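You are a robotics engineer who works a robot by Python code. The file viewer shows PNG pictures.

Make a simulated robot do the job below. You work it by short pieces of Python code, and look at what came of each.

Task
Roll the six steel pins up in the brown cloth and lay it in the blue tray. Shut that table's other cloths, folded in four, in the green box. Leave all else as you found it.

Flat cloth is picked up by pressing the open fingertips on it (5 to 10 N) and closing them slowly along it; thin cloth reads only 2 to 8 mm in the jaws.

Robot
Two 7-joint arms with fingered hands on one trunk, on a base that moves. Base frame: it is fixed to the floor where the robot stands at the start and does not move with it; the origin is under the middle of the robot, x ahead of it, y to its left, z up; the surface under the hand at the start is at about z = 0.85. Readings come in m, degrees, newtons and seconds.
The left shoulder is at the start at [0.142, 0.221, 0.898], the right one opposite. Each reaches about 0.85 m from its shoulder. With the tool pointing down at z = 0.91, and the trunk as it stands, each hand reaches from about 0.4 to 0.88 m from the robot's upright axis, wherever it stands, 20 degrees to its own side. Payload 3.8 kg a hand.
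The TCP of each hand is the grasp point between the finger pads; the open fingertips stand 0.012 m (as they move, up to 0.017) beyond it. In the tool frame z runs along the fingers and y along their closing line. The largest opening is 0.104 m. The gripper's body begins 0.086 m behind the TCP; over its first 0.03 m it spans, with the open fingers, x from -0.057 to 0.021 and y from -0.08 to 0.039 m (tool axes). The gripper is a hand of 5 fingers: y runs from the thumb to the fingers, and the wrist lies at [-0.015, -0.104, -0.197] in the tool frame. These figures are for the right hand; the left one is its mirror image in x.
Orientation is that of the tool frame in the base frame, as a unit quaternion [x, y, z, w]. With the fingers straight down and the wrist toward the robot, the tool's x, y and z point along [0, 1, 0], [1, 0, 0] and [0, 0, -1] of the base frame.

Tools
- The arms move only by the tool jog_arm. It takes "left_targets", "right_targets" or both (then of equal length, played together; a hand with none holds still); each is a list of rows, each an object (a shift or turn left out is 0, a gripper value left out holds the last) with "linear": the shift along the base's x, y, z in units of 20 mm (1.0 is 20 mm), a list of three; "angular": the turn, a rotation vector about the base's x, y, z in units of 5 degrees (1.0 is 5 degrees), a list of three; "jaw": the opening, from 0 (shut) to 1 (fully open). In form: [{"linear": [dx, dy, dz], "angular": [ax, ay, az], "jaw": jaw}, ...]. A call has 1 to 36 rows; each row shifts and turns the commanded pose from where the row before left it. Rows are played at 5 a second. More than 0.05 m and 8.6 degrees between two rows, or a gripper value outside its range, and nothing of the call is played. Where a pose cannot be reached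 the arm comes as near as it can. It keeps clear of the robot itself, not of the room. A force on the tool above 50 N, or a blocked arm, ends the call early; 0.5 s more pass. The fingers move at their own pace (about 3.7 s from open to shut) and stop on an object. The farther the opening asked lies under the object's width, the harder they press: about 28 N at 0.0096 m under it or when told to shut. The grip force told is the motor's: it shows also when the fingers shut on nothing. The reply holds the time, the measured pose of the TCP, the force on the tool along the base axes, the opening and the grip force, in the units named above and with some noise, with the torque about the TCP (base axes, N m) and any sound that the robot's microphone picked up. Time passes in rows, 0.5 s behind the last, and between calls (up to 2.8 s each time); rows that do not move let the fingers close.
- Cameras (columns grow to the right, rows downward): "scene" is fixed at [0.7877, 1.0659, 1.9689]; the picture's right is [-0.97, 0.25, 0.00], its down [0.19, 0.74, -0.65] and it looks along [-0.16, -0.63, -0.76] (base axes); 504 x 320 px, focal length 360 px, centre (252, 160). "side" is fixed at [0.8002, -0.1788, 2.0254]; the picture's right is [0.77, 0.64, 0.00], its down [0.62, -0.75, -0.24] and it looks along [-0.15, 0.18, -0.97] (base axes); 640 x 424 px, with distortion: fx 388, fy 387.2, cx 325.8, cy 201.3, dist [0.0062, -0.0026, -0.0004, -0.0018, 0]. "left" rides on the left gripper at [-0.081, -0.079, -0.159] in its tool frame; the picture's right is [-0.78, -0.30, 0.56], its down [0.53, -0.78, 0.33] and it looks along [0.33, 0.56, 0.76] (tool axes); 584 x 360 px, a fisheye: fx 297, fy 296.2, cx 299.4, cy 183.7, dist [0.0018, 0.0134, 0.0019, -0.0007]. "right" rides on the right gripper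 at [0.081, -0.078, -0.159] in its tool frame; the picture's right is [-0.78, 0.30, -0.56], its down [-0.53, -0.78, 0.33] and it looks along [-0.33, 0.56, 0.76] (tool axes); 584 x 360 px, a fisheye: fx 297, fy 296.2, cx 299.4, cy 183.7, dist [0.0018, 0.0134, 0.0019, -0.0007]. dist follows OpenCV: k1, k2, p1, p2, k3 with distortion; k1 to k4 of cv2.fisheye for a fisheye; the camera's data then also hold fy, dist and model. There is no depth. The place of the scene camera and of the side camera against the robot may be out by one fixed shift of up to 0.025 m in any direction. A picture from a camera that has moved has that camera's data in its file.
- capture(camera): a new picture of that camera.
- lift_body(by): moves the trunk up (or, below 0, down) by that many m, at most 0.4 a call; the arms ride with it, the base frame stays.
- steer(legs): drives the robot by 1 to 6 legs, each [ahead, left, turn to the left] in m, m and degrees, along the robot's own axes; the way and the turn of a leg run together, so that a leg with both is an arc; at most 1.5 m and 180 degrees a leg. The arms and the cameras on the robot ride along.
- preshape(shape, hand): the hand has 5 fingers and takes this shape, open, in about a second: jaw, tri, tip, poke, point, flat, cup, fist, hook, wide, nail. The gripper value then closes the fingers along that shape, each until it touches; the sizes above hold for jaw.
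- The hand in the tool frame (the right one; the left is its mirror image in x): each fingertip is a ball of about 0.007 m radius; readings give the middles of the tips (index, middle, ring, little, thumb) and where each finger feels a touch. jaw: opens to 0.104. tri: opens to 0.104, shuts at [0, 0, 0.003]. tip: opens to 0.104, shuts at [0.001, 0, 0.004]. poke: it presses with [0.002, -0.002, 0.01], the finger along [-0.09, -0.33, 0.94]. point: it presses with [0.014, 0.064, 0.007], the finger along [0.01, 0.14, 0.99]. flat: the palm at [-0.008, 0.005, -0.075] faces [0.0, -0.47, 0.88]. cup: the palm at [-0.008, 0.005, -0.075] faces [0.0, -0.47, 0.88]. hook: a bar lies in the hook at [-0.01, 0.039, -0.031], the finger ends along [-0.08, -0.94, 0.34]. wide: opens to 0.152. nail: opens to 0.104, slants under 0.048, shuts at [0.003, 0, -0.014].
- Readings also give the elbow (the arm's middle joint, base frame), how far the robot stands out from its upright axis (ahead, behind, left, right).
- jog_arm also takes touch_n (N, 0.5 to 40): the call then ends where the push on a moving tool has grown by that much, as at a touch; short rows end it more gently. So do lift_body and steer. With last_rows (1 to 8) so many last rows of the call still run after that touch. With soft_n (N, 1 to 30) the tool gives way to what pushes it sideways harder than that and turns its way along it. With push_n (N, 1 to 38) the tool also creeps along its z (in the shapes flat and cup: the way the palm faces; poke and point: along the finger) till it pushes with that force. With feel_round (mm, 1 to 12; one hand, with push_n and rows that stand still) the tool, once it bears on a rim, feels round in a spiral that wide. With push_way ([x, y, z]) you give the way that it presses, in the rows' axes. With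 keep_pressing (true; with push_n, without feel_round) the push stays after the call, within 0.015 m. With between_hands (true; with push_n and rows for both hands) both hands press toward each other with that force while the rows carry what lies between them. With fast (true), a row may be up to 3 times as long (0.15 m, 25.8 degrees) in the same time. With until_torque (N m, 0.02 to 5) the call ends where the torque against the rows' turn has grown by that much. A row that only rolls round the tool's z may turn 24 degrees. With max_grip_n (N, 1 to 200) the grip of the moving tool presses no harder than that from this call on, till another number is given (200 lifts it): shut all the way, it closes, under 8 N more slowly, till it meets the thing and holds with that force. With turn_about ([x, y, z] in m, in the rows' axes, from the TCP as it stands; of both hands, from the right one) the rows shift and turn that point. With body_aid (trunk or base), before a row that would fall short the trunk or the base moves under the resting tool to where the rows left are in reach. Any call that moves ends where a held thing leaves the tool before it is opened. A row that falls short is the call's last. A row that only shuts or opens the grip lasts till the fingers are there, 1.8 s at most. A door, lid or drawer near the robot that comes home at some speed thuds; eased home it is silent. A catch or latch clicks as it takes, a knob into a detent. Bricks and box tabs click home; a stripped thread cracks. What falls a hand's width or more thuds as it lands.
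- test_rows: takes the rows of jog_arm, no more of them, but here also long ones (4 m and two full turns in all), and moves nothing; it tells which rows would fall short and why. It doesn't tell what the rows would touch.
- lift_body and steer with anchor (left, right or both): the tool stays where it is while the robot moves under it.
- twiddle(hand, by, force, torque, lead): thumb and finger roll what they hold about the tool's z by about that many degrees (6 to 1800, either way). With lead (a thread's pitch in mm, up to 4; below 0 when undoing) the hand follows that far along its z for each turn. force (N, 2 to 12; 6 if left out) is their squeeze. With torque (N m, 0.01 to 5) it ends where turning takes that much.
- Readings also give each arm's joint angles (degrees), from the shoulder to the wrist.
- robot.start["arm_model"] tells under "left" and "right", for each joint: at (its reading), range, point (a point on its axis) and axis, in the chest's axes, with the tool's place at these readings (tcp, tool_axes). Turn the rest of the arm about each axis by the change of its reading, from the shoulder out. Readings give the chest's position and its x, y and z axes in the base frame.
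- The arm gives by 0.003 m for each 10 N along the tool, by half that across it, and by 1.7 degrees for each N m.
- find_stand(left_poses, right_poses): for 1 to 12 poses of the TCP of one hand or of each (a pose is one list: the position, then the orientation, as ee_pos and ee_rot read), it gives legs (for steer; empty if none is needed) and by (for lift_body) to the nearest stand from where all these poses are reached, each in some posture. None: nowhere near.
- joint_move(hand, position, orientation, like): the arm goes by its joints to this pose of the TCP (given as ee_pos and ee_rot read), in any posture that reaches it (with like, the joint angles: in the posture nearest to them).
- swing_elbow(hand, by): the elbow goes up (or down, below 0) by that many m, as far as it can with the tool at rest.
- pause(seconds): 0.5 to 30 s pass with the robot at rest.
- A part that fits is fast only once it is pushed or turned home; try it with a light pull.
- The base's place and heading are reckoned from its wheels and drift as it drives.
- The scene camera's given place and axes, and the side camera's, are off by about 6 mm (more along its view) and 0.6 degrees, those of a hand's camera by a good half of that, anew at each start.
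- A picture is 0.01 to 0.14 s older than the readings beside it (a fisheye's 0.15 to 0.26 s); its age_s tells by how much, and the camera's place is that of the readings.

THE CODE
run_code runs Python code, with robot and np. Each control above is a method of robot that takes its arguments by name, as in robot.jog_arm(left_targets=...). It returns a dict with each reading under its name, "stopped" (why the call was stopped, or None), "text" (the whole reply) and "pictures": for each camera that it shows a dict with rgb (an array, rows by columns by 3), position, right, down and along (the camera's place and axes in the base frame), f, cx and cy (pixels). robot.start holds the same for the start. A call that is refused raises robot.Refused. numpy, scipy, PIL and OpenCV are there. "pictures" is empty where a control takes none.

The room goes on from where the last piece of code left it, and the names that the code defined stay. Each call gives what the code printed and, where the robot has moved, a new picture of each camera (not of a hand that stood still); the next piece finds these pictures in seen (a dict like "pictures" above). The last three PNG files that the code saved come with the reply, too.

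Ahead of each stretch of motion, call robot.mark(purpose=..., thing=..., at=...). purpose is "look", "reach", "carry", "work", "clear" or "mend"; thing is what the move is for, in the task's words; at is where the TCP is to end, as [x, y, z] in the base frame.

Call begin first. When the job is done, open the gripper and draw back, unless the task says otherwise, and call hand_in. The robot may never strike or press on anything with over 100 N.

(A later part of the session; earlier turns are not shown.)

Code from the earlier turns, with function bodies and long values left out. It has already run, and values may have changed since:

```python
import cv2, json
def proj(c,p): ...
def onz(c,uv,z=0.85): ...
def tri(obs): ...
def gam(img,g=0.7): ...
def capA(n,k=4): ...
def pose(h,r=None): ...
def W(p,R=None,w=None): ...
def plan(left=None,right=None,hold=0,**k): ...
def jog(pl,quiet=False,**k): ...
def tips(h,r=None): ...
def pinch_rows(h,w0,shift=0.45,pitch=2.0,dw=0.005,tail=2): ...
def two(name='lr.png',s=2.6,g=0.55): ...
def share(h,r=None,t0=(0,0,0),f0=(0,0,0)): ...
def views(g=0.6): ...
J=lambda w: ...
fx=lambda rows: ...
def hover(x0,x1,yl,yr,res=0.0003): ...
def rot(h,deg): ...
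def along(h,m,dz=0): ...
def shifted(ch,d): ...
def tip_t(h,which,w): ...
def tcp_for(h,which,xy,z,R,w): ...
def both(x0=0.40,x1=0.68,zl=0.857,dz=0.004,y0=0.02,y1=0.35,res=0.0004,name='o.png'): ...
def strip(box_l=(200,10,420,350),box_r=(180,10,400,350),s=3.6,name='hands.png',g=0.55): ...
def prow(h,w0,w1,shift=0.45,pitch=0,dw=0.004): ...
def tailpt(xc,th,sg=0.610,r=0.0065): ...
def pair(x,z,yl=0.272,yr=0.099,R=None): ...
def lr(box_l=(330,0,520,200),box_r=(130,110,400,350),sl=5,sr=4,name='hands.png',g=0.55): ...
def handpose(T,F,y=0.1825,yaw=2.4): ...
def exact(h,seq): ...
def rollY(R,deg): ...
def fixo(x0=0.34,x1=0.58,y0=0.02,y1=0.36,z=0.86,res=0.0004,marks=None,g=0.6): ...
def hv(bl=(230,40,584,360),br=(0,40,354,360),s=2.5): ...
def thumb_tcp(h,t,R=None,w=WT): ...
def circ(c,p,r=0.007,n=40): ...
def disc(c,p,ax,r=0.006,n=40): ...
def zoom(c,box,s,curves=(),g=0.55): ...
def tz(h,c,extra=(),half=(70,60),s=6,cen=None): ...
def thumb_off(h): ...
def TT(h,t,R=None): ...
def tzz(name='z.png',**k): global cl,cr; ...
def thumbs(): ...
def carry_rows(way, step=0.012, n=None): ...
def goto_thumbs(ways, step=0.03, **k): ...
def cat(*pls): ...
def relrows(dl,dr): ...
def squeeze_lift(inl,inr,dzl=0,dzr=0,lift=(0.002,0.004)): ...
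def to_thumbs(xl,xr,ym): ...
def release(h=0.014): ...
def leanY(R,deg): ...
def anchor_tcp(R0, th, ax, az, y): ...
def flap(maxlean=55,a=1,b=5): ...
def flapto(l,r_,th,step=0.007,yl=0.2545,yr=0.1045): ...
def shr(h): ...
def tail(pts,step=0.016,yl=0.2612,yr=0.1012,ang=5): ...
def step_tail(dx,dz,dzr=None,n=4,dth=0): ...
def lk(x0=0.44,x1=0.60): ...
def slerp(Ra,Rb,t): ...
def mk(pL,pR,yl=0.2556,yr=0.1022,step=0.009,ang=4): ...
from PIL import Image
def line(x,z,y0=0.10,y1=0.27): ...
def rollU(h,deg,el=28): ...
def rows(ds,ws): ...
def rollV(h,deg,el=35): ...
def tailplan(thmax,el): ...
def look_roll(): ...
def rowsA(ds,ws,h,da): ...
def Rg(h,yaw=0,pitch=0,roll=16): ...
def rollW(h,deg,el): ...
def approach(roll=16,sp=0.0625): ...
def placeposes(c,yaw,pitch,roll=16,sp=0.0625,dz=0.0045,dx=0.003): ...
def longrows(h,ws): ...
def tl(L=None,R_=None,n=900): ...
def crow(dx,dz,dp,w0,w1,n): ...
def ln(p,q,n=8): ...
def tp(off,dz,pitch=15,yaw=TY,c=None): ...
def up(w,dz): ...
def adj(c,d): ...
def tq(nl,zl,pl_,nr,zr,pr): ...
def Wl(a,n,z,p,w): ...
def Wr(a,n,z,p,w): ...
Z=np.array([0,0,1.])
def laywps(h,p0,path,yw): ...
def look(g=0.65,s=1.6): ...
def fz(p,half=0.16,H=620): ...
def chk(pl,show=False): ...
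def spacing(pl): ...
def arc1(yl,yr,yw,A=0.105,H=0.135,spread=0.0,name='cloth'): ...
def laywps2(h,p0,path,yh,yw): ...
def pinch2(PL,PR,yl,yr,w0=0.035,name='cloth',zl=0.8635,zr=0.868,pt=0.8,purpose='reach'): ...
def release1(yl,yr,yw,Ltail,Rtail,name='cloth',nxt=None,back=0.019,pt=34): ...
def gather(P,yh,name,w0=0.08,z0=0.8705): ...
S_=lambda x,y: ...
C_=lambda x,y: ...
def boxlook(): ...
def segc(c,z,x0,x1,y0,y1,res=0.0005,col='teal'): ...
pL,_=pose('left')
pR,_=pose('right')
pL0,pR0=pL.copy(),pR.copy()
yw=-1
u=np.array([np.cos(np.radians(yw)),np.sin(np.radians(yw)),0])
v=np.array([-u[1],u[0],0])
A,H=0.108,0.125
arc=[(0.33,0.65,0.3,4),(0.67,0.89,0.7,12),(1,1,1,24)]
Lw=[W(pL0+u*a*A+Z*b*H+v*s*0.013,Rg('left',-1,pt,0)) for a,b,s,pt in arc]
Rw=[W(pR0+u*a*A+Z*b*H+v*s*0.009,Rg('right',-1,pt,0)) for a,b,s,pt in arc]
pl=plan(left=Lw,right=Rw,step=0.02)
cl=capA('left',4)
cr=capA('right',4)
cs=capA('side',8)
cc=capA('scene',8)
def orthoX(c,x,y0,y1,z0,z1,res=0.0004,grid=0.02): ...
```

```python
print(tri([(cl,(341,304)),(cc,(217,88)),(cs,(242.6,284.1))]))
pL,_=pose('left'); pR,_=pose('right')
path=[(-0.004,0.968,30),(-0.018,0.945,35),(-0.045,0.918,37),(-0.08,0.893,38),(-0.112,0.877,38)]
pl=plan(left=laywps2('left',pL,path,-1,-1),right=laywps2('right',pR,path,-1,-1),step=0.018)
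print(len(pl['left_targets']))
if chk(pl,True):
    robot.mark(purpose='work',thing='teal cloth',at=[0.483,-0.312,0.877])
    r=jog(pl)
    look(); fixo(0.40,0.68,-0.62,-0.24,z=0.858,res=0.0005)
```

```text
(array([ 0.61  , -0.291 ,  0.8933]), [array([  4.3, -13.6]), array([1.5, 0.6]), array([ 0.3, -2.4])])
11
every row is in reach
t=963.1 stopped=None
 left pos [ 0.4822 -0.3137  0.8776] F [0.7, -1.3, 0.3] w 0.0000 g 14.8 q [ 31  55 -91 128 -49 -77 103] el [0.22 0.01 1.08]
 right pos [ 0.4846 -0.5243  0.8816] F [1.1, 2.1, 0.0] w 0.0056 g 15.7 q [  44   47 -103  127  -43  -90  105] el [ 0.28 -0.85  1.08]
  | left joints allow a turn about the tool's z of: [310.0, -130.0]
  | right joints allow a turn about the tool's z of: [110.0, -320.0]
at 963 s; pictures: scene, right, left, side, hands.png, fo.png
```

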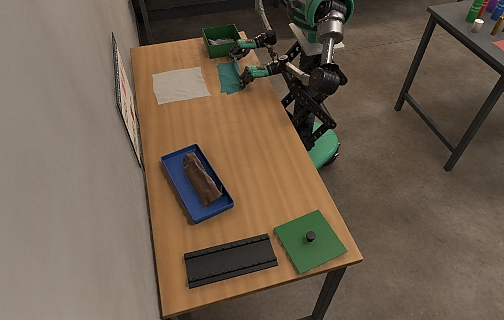

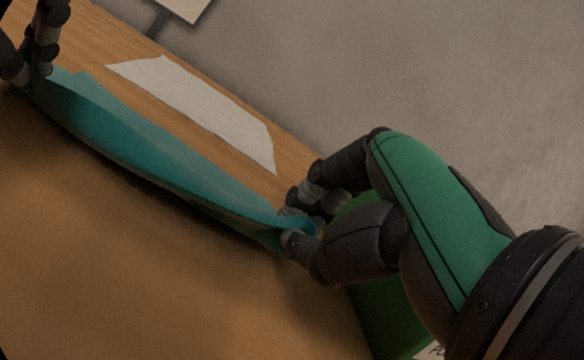

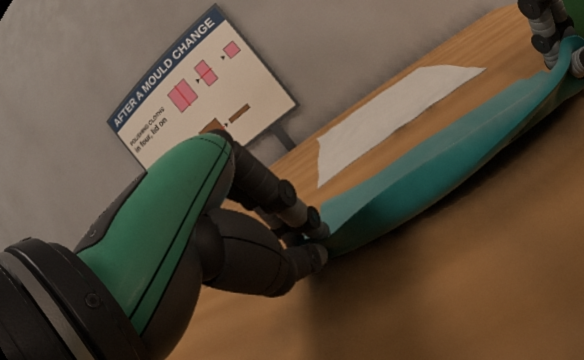

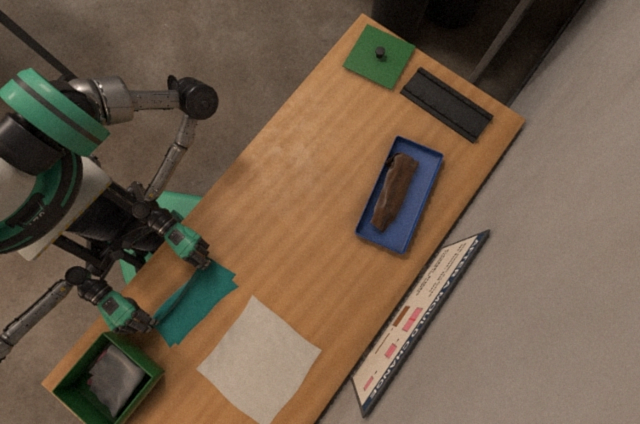

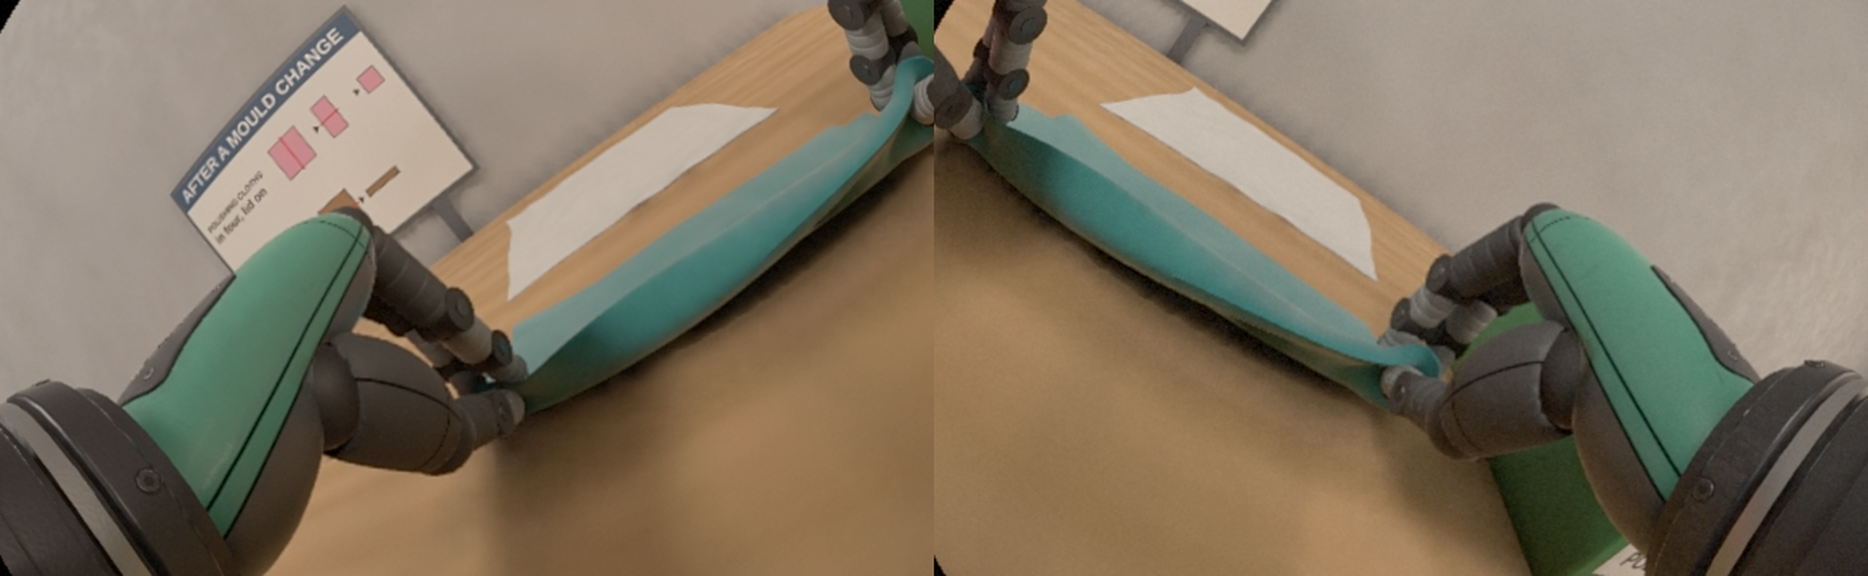

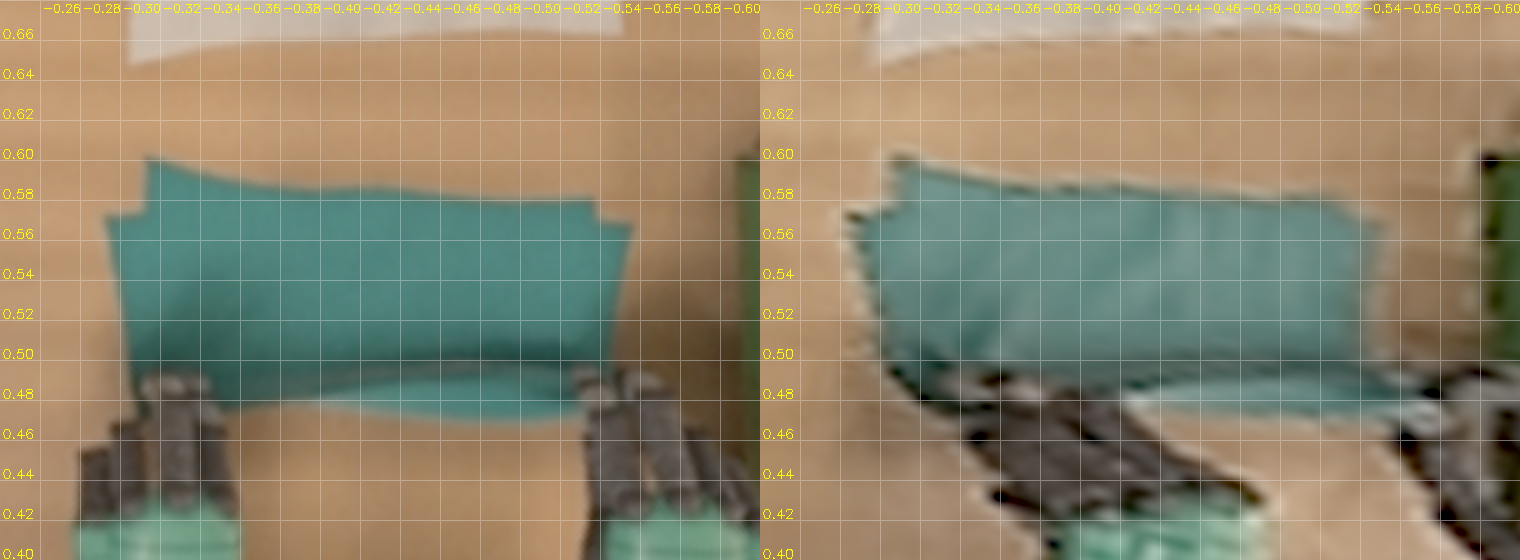

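```python
Lt=[W([0.50,-0.255,0.945],Rg('left',-10,10,0),0.035),W([0.58,-0.215,0.955],Rg('left',-22,2,0),0.035)]
Rt=[W([0.485,-0.485,0.95],Rg('right',32,10,0),0.06),W([0.517,-0.425,0.925],Rg('right',78,2,0),0.08),W([0.520,-0.418,0.905],Rg('right',87,1,0),0.08)]
pL,_=pose('left'); pR,_=pose('right')
back=0.030
Lw=[W(pL-u*back,Rg('left',-1,36,0),0.03),W(pL-u*back+Z*0.028,Rg('left',-1,24,0),0.035)]+Lt
Rw=[W(pR-u*back,Rg('right',-1,36,0),0.03),W(pR-u*back+Z*0.028,Rg('right',-1,24,0),0.035)]+Rt
pl=plan(left=Lw,right=Rw,step=0.025)
print(len(pl['left_targets']),chk(pl,True)); print(spacing(pl))
```

```text
left hand would fall short: row 7 (row 7: joint 4 at its end (1 is at the shoulder); short by 0.007 m and 1.0 degrees; another posture of the arm reaches the last pose; with body_aid the robot looks for a place from which the rows are in reach)
left fingertips at the last pose, as now bent (base frame): [[0.578, -0.224, 0.951], [0.584, -0.207, 0.951], [0.583, -0.189, 1.02], [0.586, -0.177, 1.024], [0.571, -0.211, 0.95]]
right fingertips at the last pose, as now bent (base frame): [[0.511, -0.407, 0.901], [0.529, -0.41, 0.902], [0.545, -0.424, 0.97], [0.557, -0.427, 0.976], [0.518, -0.421, 0.90
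17 False
[0.211 0.211 0.212 0.211 0.205 0.201 0.201 0.205 0.209 0.211 0.21  0.208 0.207 0.208 0.21  0.215 0.218]
at 963 s; pictures: scene, side
```

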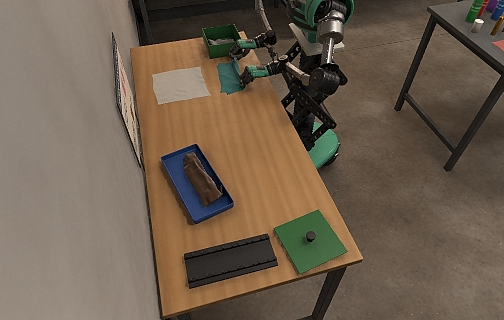

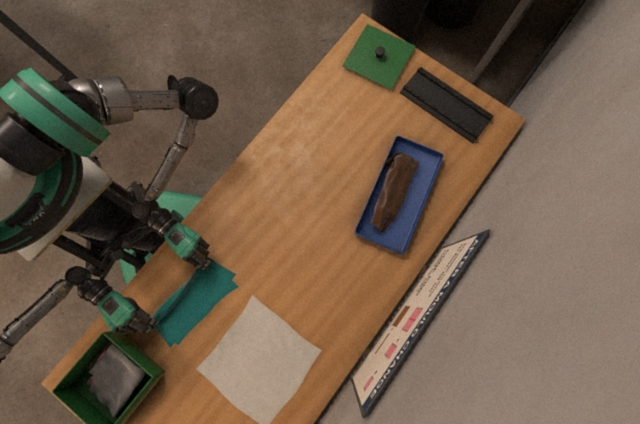

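```python
Lw=[W(pL-u*0.026,Rg('left',-1,33,0),0.03),W(pL-u*0.022+Z*0.030+v*0.008,Rg('left',-3,18,0),0.035),W([0.505,-0.255,0.94],Rg('left',-12,7,0),0.035),W([0.58,-0.205,0.955],Rg('left',-22,2,0),0.035)]
Rw=[W(pR-u*0.030,Rg('right',-1,35,0),0.03),W(pR-u*0.028+Z*0.030,Rg('right',1,22,0),0.035)]+Rt
pl=plan(left=Lw,right=Rw,step=0.025)
print(len(pl['left_targets'])); print(spacing(pl))
if chk(pl,True):
    robot.mark(purpose='clear',thing='teal cloth',at=list(pR-u*0.028+Z*0.03))
    op=[{'jaw':0.03/0.104}]
    jog(dict(left_targets=op,right_targets=op),quiet=True)
    robot.mark(purpose='reach',thing='teal cloth',at=[0.52,-0.418,0.87])
    r=jog(pl)
    look(); fixo(0.40,0.68,-0.62,-0.24,z=0.858,res=0.0005); both(0.42,0.64,0.854,0.004,-0.58,-0.26,0.0004)
```

```text
17
[0.21  0.211 0.212 0.215 0.212 0.208 0.207 0.208 0.211 0.212 0.211 0.211 0.212 0.214 0.218 0.224 0.227]
every row is in reach
t=968.7 stopped=None
 left pos [ 0.5802 -0.2042  0.9544] F [0.2, 0.0, 0.1] w 0.0329 g 0.0 q [ 60  72 -72 118  57 -48  31] el [0.23 0.06 1.19]
 right pos [ 0.5201 -0.418   0.9044] F [0.5, 0.1, 0.4] w 0.0781 g 0.1 q [ 78  38 -97 101  94 -42 -30] el [ 0.38 -0.81  1.18]
  | left joints allow a turn about the tool's z of: [190.0, -140.0]
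  | right joints allow a turn about the tool's z of: [180.0, -150.0]
at 969 s; pictures: scene, right, left, side, hands.png, fo.png, o.png
```

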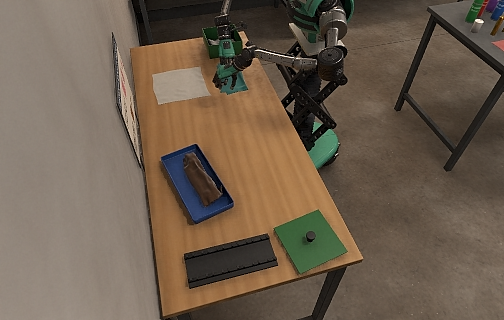

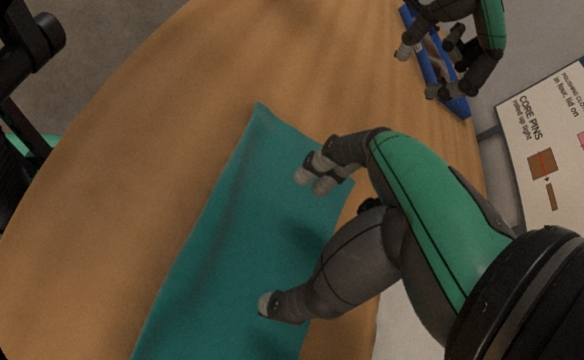

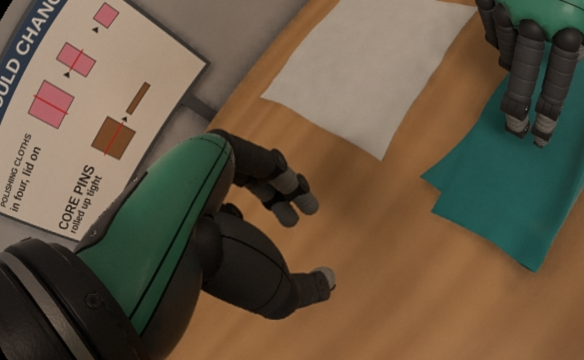

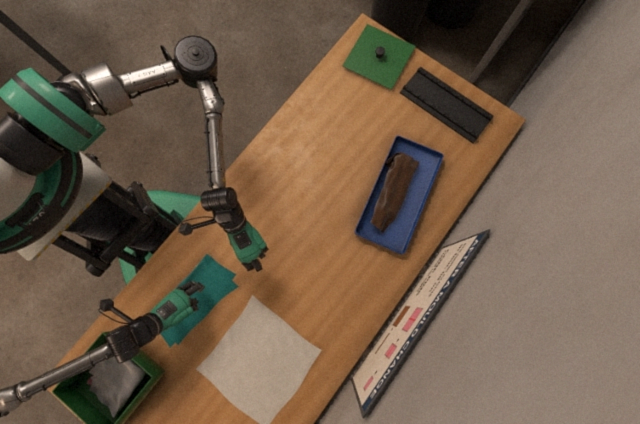

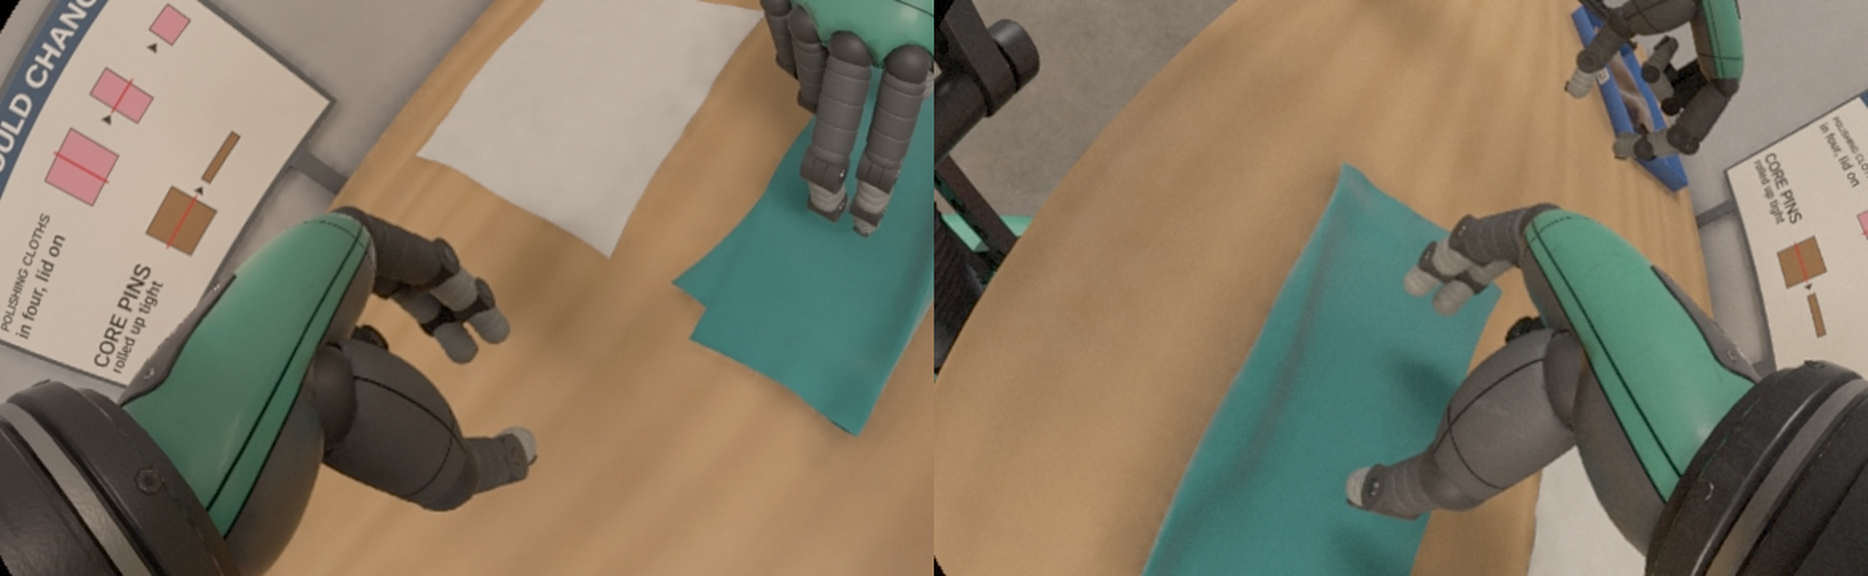

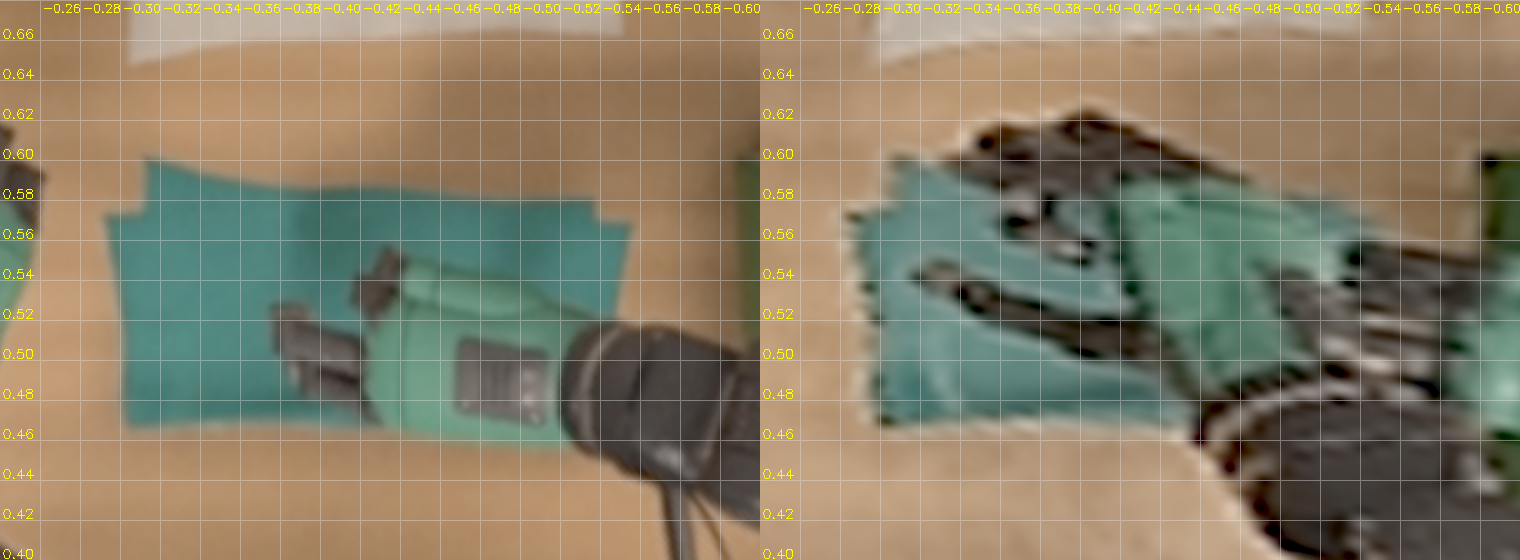

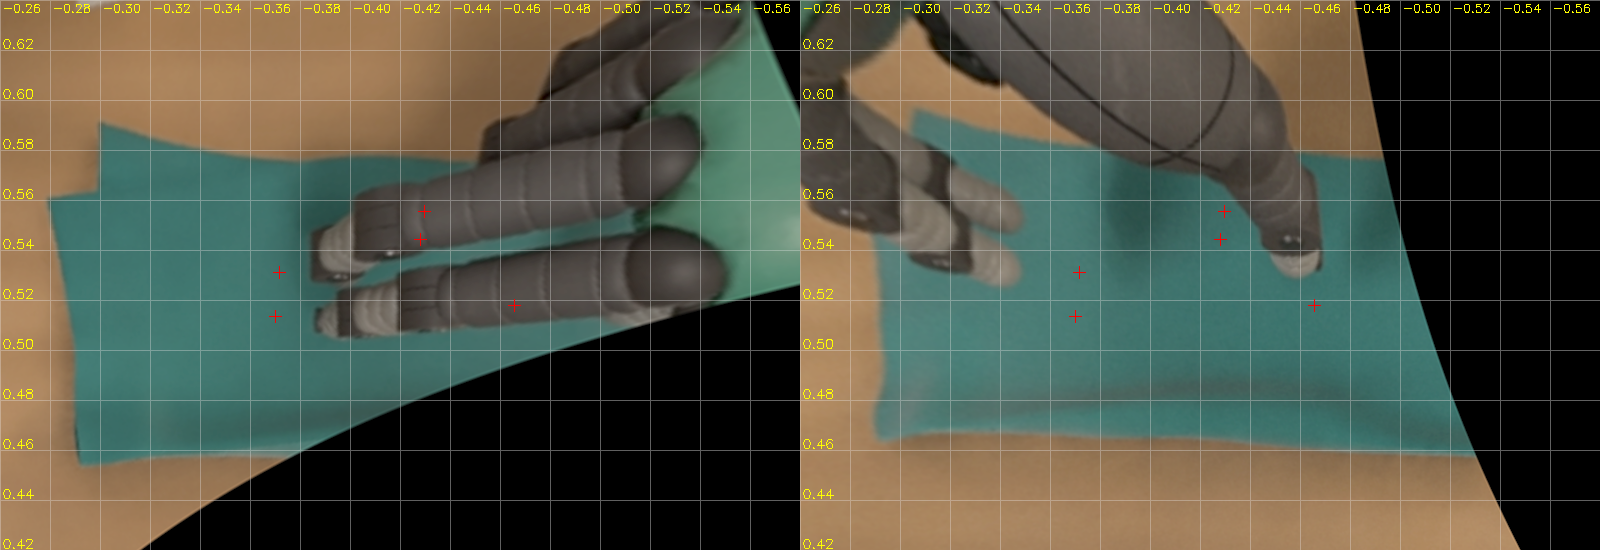

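```python
r=gather((0.517,-0.415),87.5,'teal cloth')
print(tips('right'))
look(); fixo(0.40,0.68,-0.62,-0.24,z=0.858,res=0.0005)
```

```text
t=970.9 stopped=None
 left pos [ 0.5795 -0.2047  0.9549] F [0.3, 0.0, 0.4] w 0.0329 g 0.0 q [ 60  72 -72 118  57 -48  31] el [0.23 0.06 1.19]
 right pos [ 0.5171 -0.4138  0.8652] F [-0.5, -1.2, 11.2] w 0.0792 g 0.0 q [  76   35 -100   98   93  -38  -32] el [ 0.38 -0.8   1.17]
  | left_mean force: [0.09, -0.22, 0.28]
  | right_mean force: [0.1, -0.42, 5.61]
  | right joints allow a turn about the tool's z of: [180.0, -150.0]
t=977.0 stopped=None
 left pos [ 0.5791 -0.2043  0.9548] F [0.0, -0.4, 0.2] w 0.0329 g 0.1 q [ 60  73 -72 118  57 -48  31] el [0.23 0.06 1.19]
 right pos [ 0.5179 -0.4133  0.8652] F [0.5, 1.2, 12.6] w 0.0236 g 0.1 q [  75   35 -100   97   93  -38  -32] el [ 0.38 -0.8   1.16]
  | left_mean force: [0.05, -0.56, 0.24]
  | right_mean force: [0.54, 0.7, 8.31]
  | right joints allow a turn about the tool's z of: [180.0, -150.0]
t=979.4 stopped=None
 left pos [ 0.5795 -0.2048  0.9546] F [0.1, -0.8, 0.3] w 0.0329 g 0.0 q [ 60  73 -72 118  57 -48  31] el [0.23 0.06 1.19]
 right pos [ 0.5173 -0.4152  0.8673] F [0.8, -0.4, 4.7] w 0.0000 g 15.2 q [  76   35 -100   98   92  -39  -32] el [ 0.38 -0.8   1.17]
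  | left_mean force: [0.01, -0.62, 0.2]
  | right_mean force: [1.38, 0.22, 4.84]
  | right joints allow a turn about the tool's z of: [180.0, -150.0]
[[ 0.5088 -0.4117  0.8632]
 [ 0.5255 -0.4107  0.8623]
 [ 0.541  -0.4242  0.931 ]
 [ 0.5541 -0.4242  0.9363]
 [ 0.5174 -0.4261  0.8632]]
at 979 s; pictures: scene, right, side, hands.png, fo.png
```

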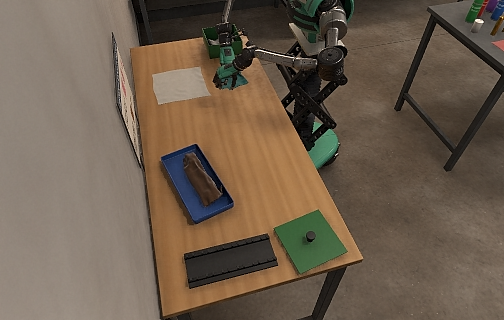

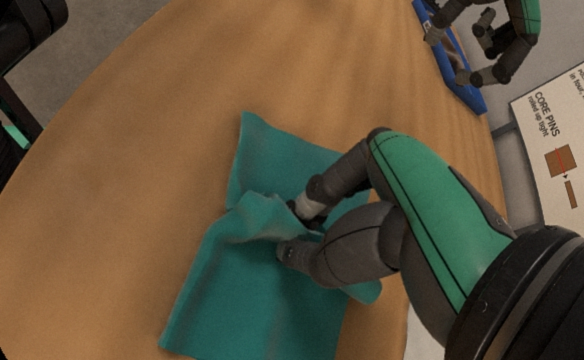

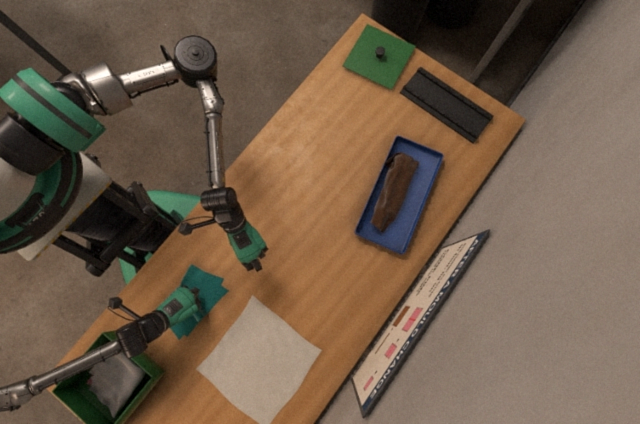

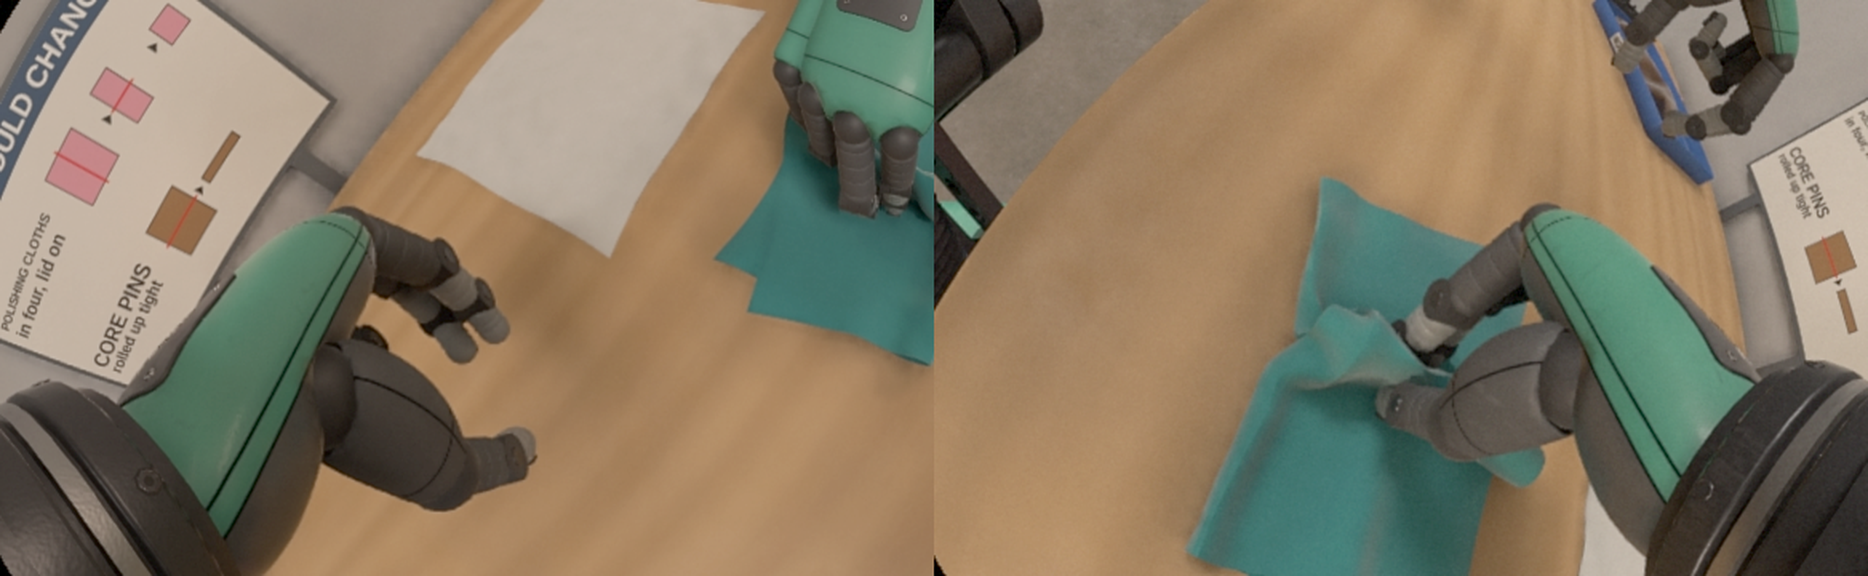

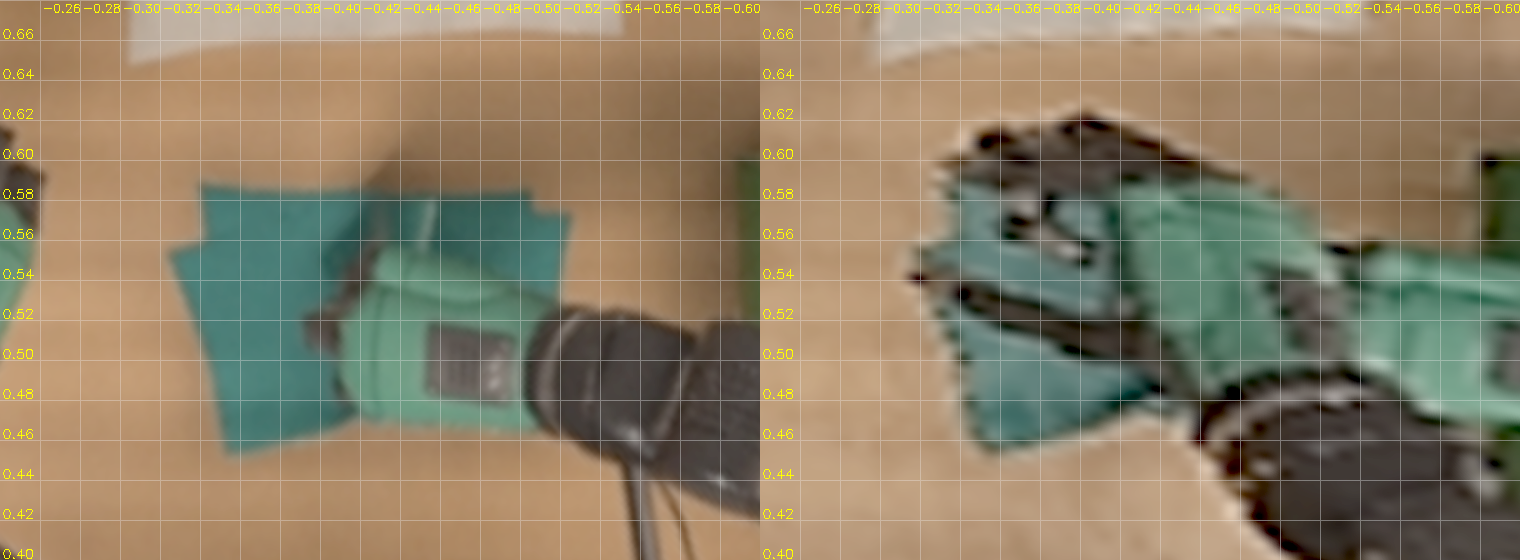

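```python
pR,_=pose('right')
pl=plan(right=[W(pR+Z*0.015,Rg('right',87.5,0.5,0)),W([pR[0],pR[1],0.925],Rg('right',87.5,0,0))],step=0.015)
if chk(pl):
    robot.mark(purpose='work',thing='teal cloth',at=[pR[0],pR[1],0.925])
    r=jog(pl)
    look(); fz(pose('right')[0]-Z*0.04,0.15)
```

```text
t=981.0 stopped=None
 left pos [ 0.5796 -0.2047  0.9544] F [0.1, -0.4, 0.3] w 0.0329 g 0.2 q [ 60  73 -72 118  57 -48  31] el [0.23 0.06 1.19]
 right pos [ 0.5167 -0.4155  0.9224] F [0.5, 0.1, -0.1] w 0.0000 g 15.1 q [ 80  37 -96 103  94 -45 -29] el [ 0.38 -0.81  1.19]
  | right joints allow a turn about the tool's z of: [180.0, -150.0]
at 981 s; pictures: scene, right, side, hands.png, fz.png
```

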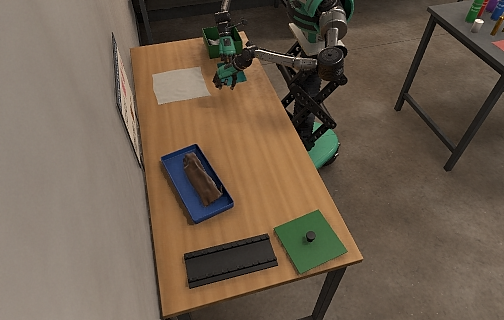

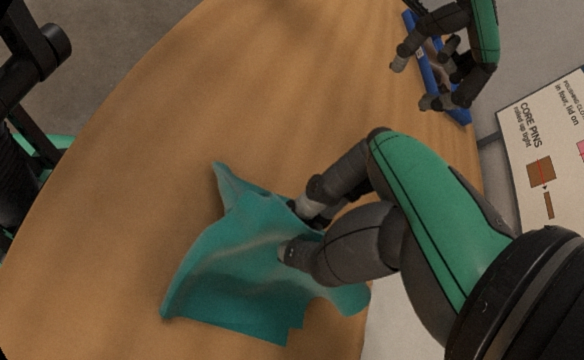

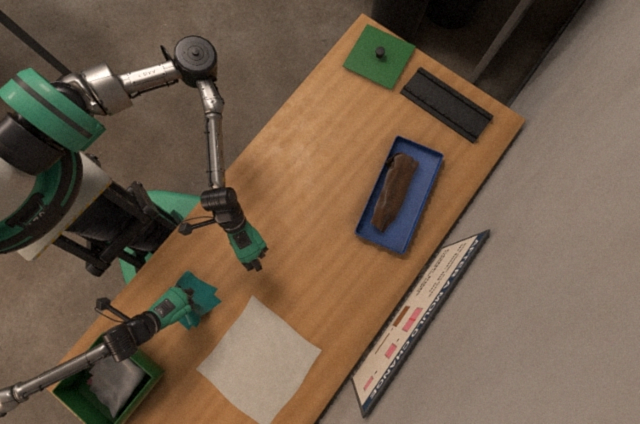

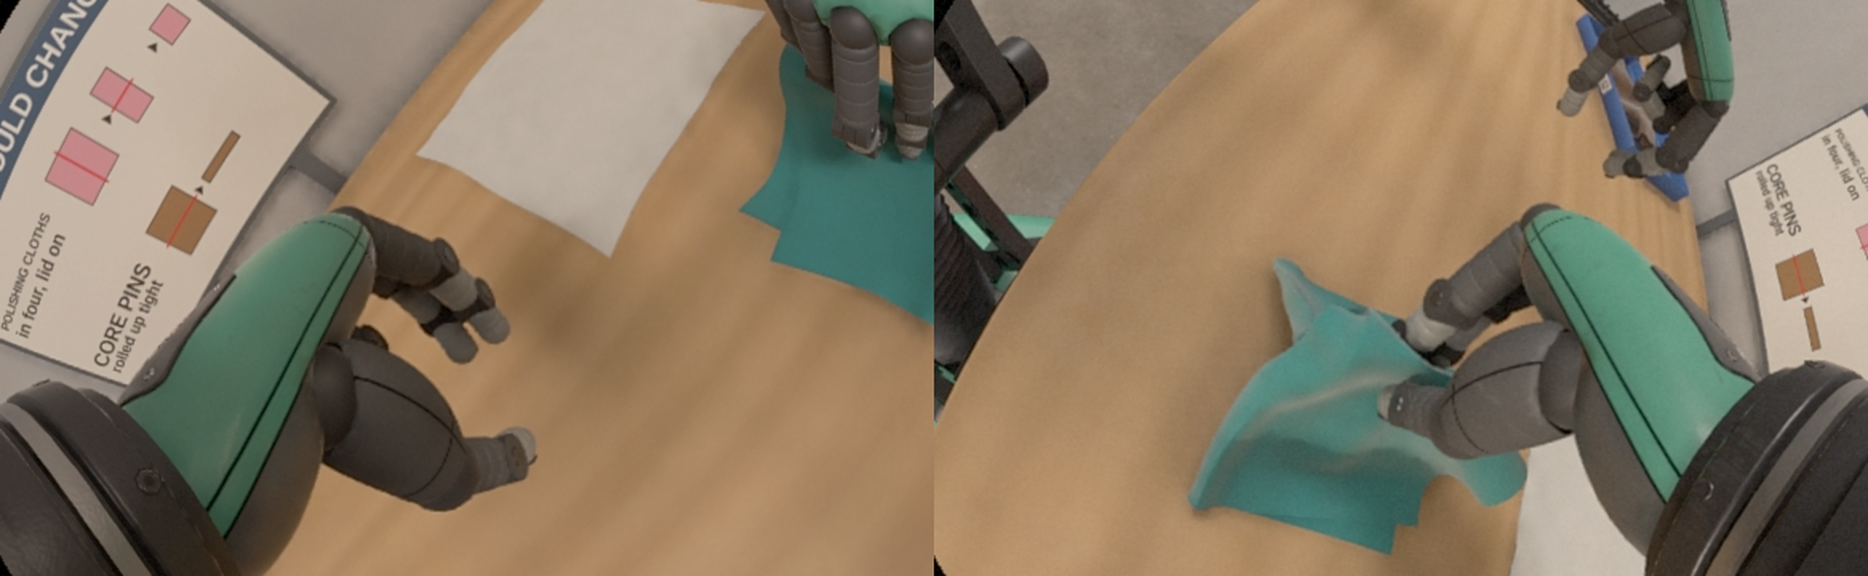

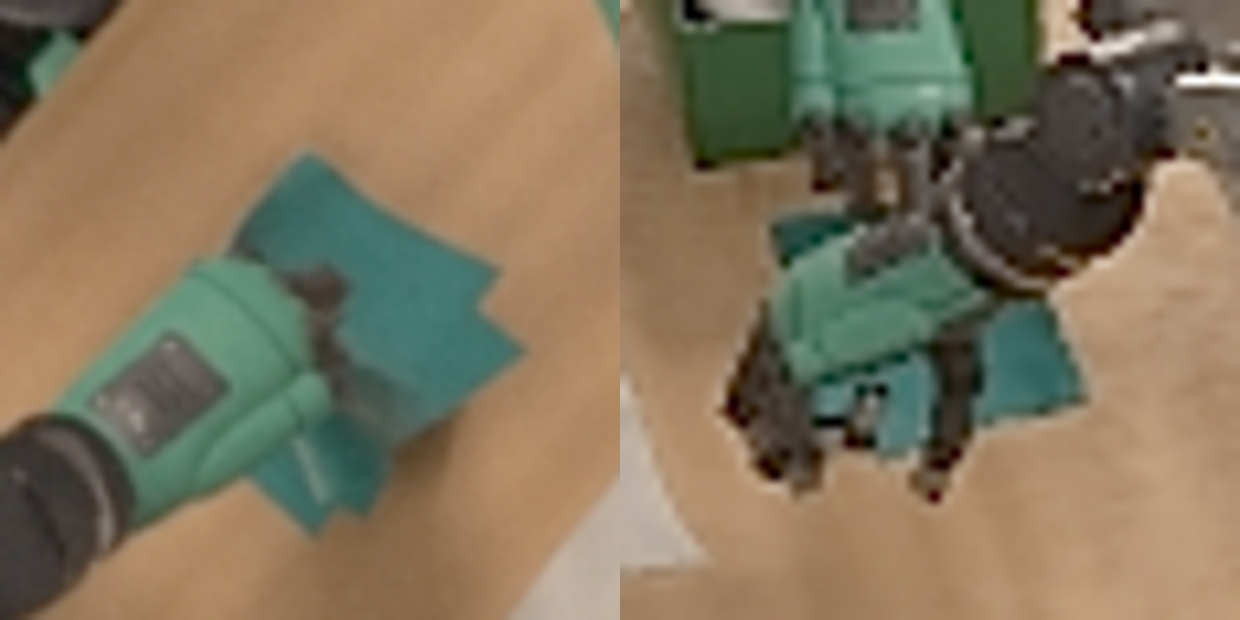

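```python
Rw=[W([0.517,-0.418,0.985],Rg('right',86,0,0)),W([0.512,-0.47,1.05],Rg('right',66,-1,0)),W([0.50,-0.60,1.068],Rg('right',28,-5,0)),W([0.49,-0.70,1.062],Rg('right',2,-10,0))]
pl=plan(right=Rw,step=0.028,ang=6.5)
print(len(pl['right_targets']))
if chk(pl,True):
    robot.mark(purpose='carry',thing='teal cloth',at=[0.54,-0.70,0.93])
    r=jog(pl)
    cs,cc,cr=boxlook(); look()
```

```text
17
every row is in reach
t=984.9 stopped=None
 left pos [ 0.5795 -0.2048  0.9545] F [0.1, -0.4, 0.5] w 0.0329 g 0.1 q [ 60  73 -72 118  57 -48  31] el [0.23 0.06 1.19]
 right pos [ 0.4897 -0.6998  1.0617] F [0.4, 0.4, -0.2] w 0.0000 g 14.7 q [100  87 -92 135  74 -76  49] el [ 0.19 -0.94  1.25]
  | right joints allow a turn about the tool's z of: [130.0, -210.0]
at 985 s; pictures: scene, right, side, a.png, hands.png
```

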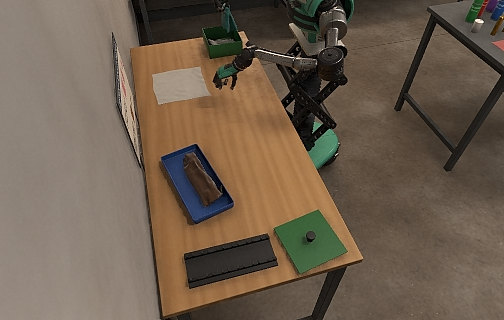

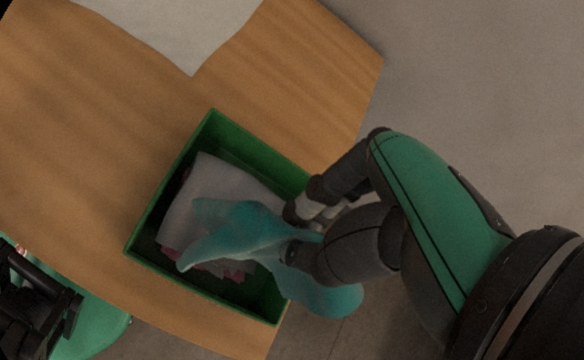

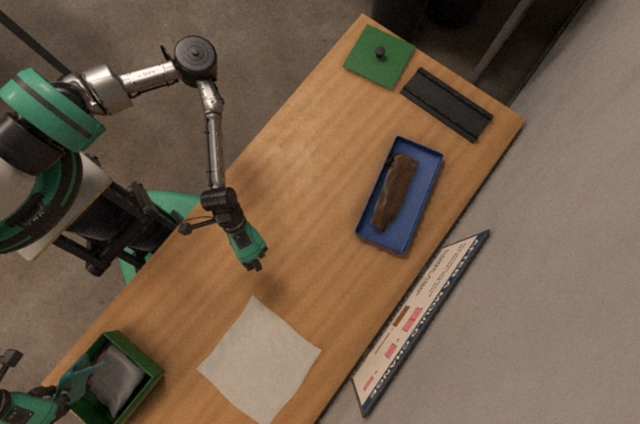

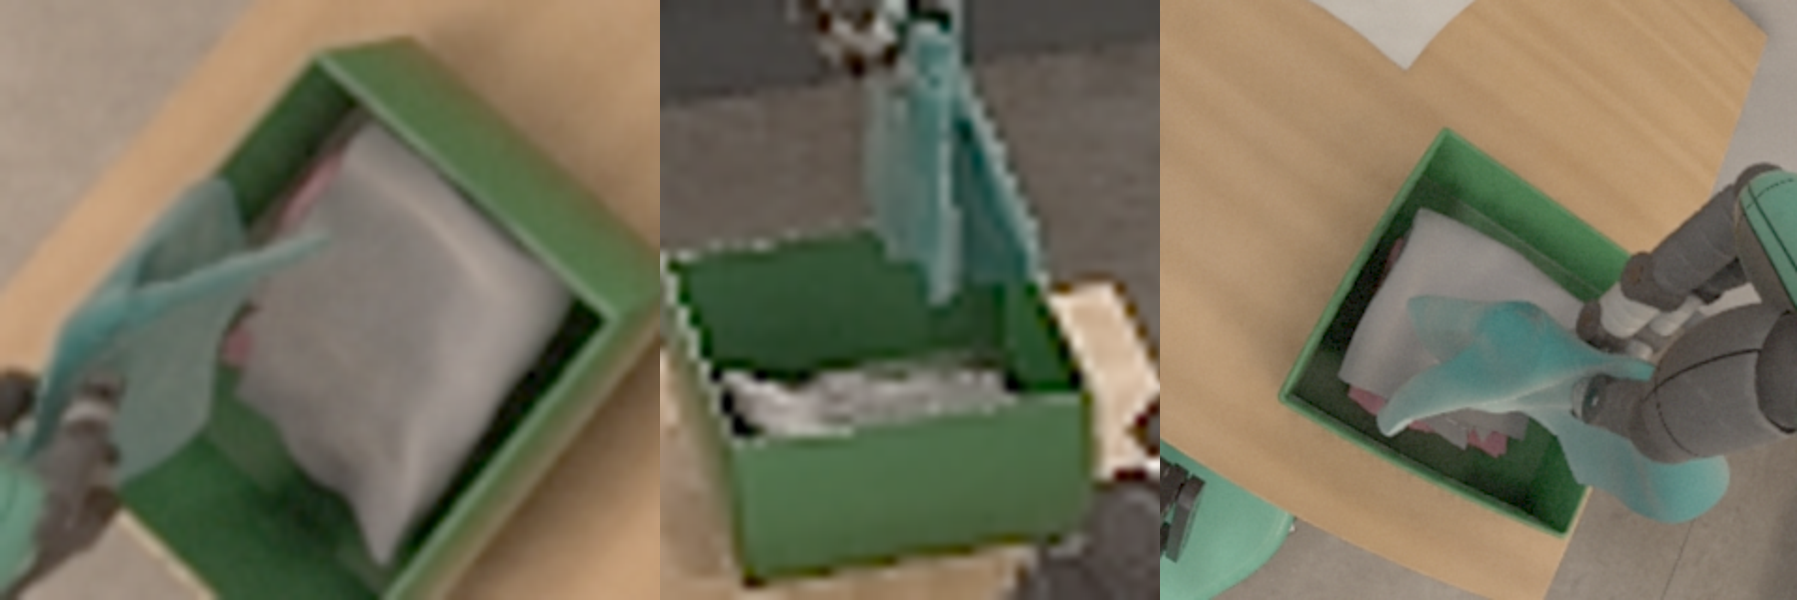

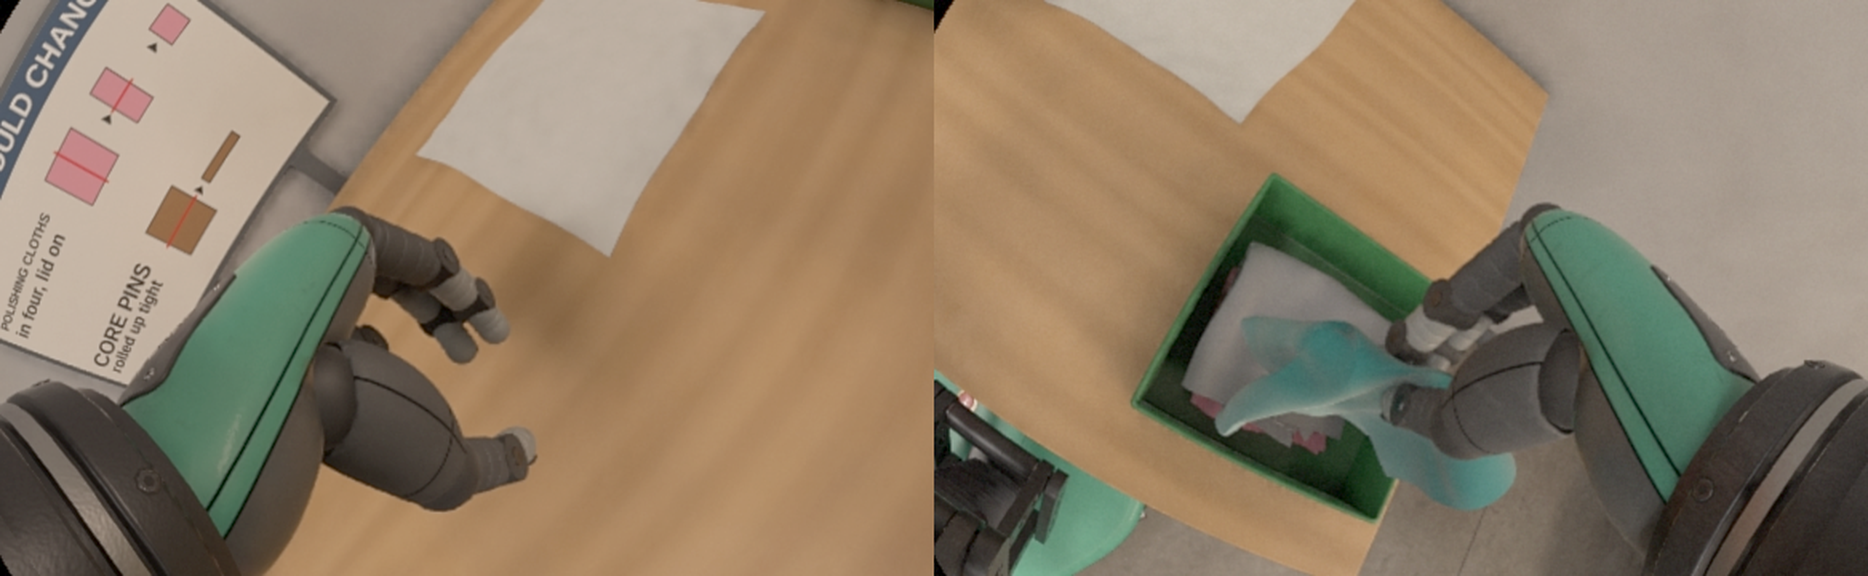

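```python
print('near',tri([(cr,(180,270)),(cs,(86.7,354)),(cc,(237.2,29.75))]))
print('far',tri([(cr,(193,200)),(cs,(104.7,363.7)),(cc,(228,32.8))]))
for n,uv in (('NL',(124,252)),('FL',(212,108.5)),('NR',(276.5,325))): print(n,onz(cr,uv,0.933))
for n,uv in (('gFL',(198,152)),('gNL',(156,242))): print(n,onz(cr,uv,0.885))
print('gFL',tri([(cr,(198,152)),(cs,(50+570/6,324+290/6))]))
Image.fromarray(gam(np.hstack([zoom(capA('side',12),(40,330,140,424),9),zoom(capA('right',4),(140,150,380,340),846/190)[:846]]))).save('a.png')
```

```text
near (array([ 0.4377, -0.6627,  0.9654]), [array([ 3.7, -2.7]), array([-1.2, -1.5]), array([-0.1,  0.3])])
far (array([ 0.4931, -0.6428,  0.9694]), [array([3.9, 2.1]), array([ 1.1, -2.5]), array([-0.5, -0.2])])
NL [ 0.4194 -0.6101  0.933 ]
FL [ 0.5969 -0.6012  0.933 ]
NR [ 0.4292 -0.7871  0.933 ]
gFL [ 0.5632 -0.617   0.885 ]
gNL [ 0.446  -0.6333  0.885 ]
gFL (array([ 0.5659, -0.6237,  0.8926]), [array([ 6.9, -0.4]), array([ 0.8, -3.4])])
at 985 s; pictures: a.png
```

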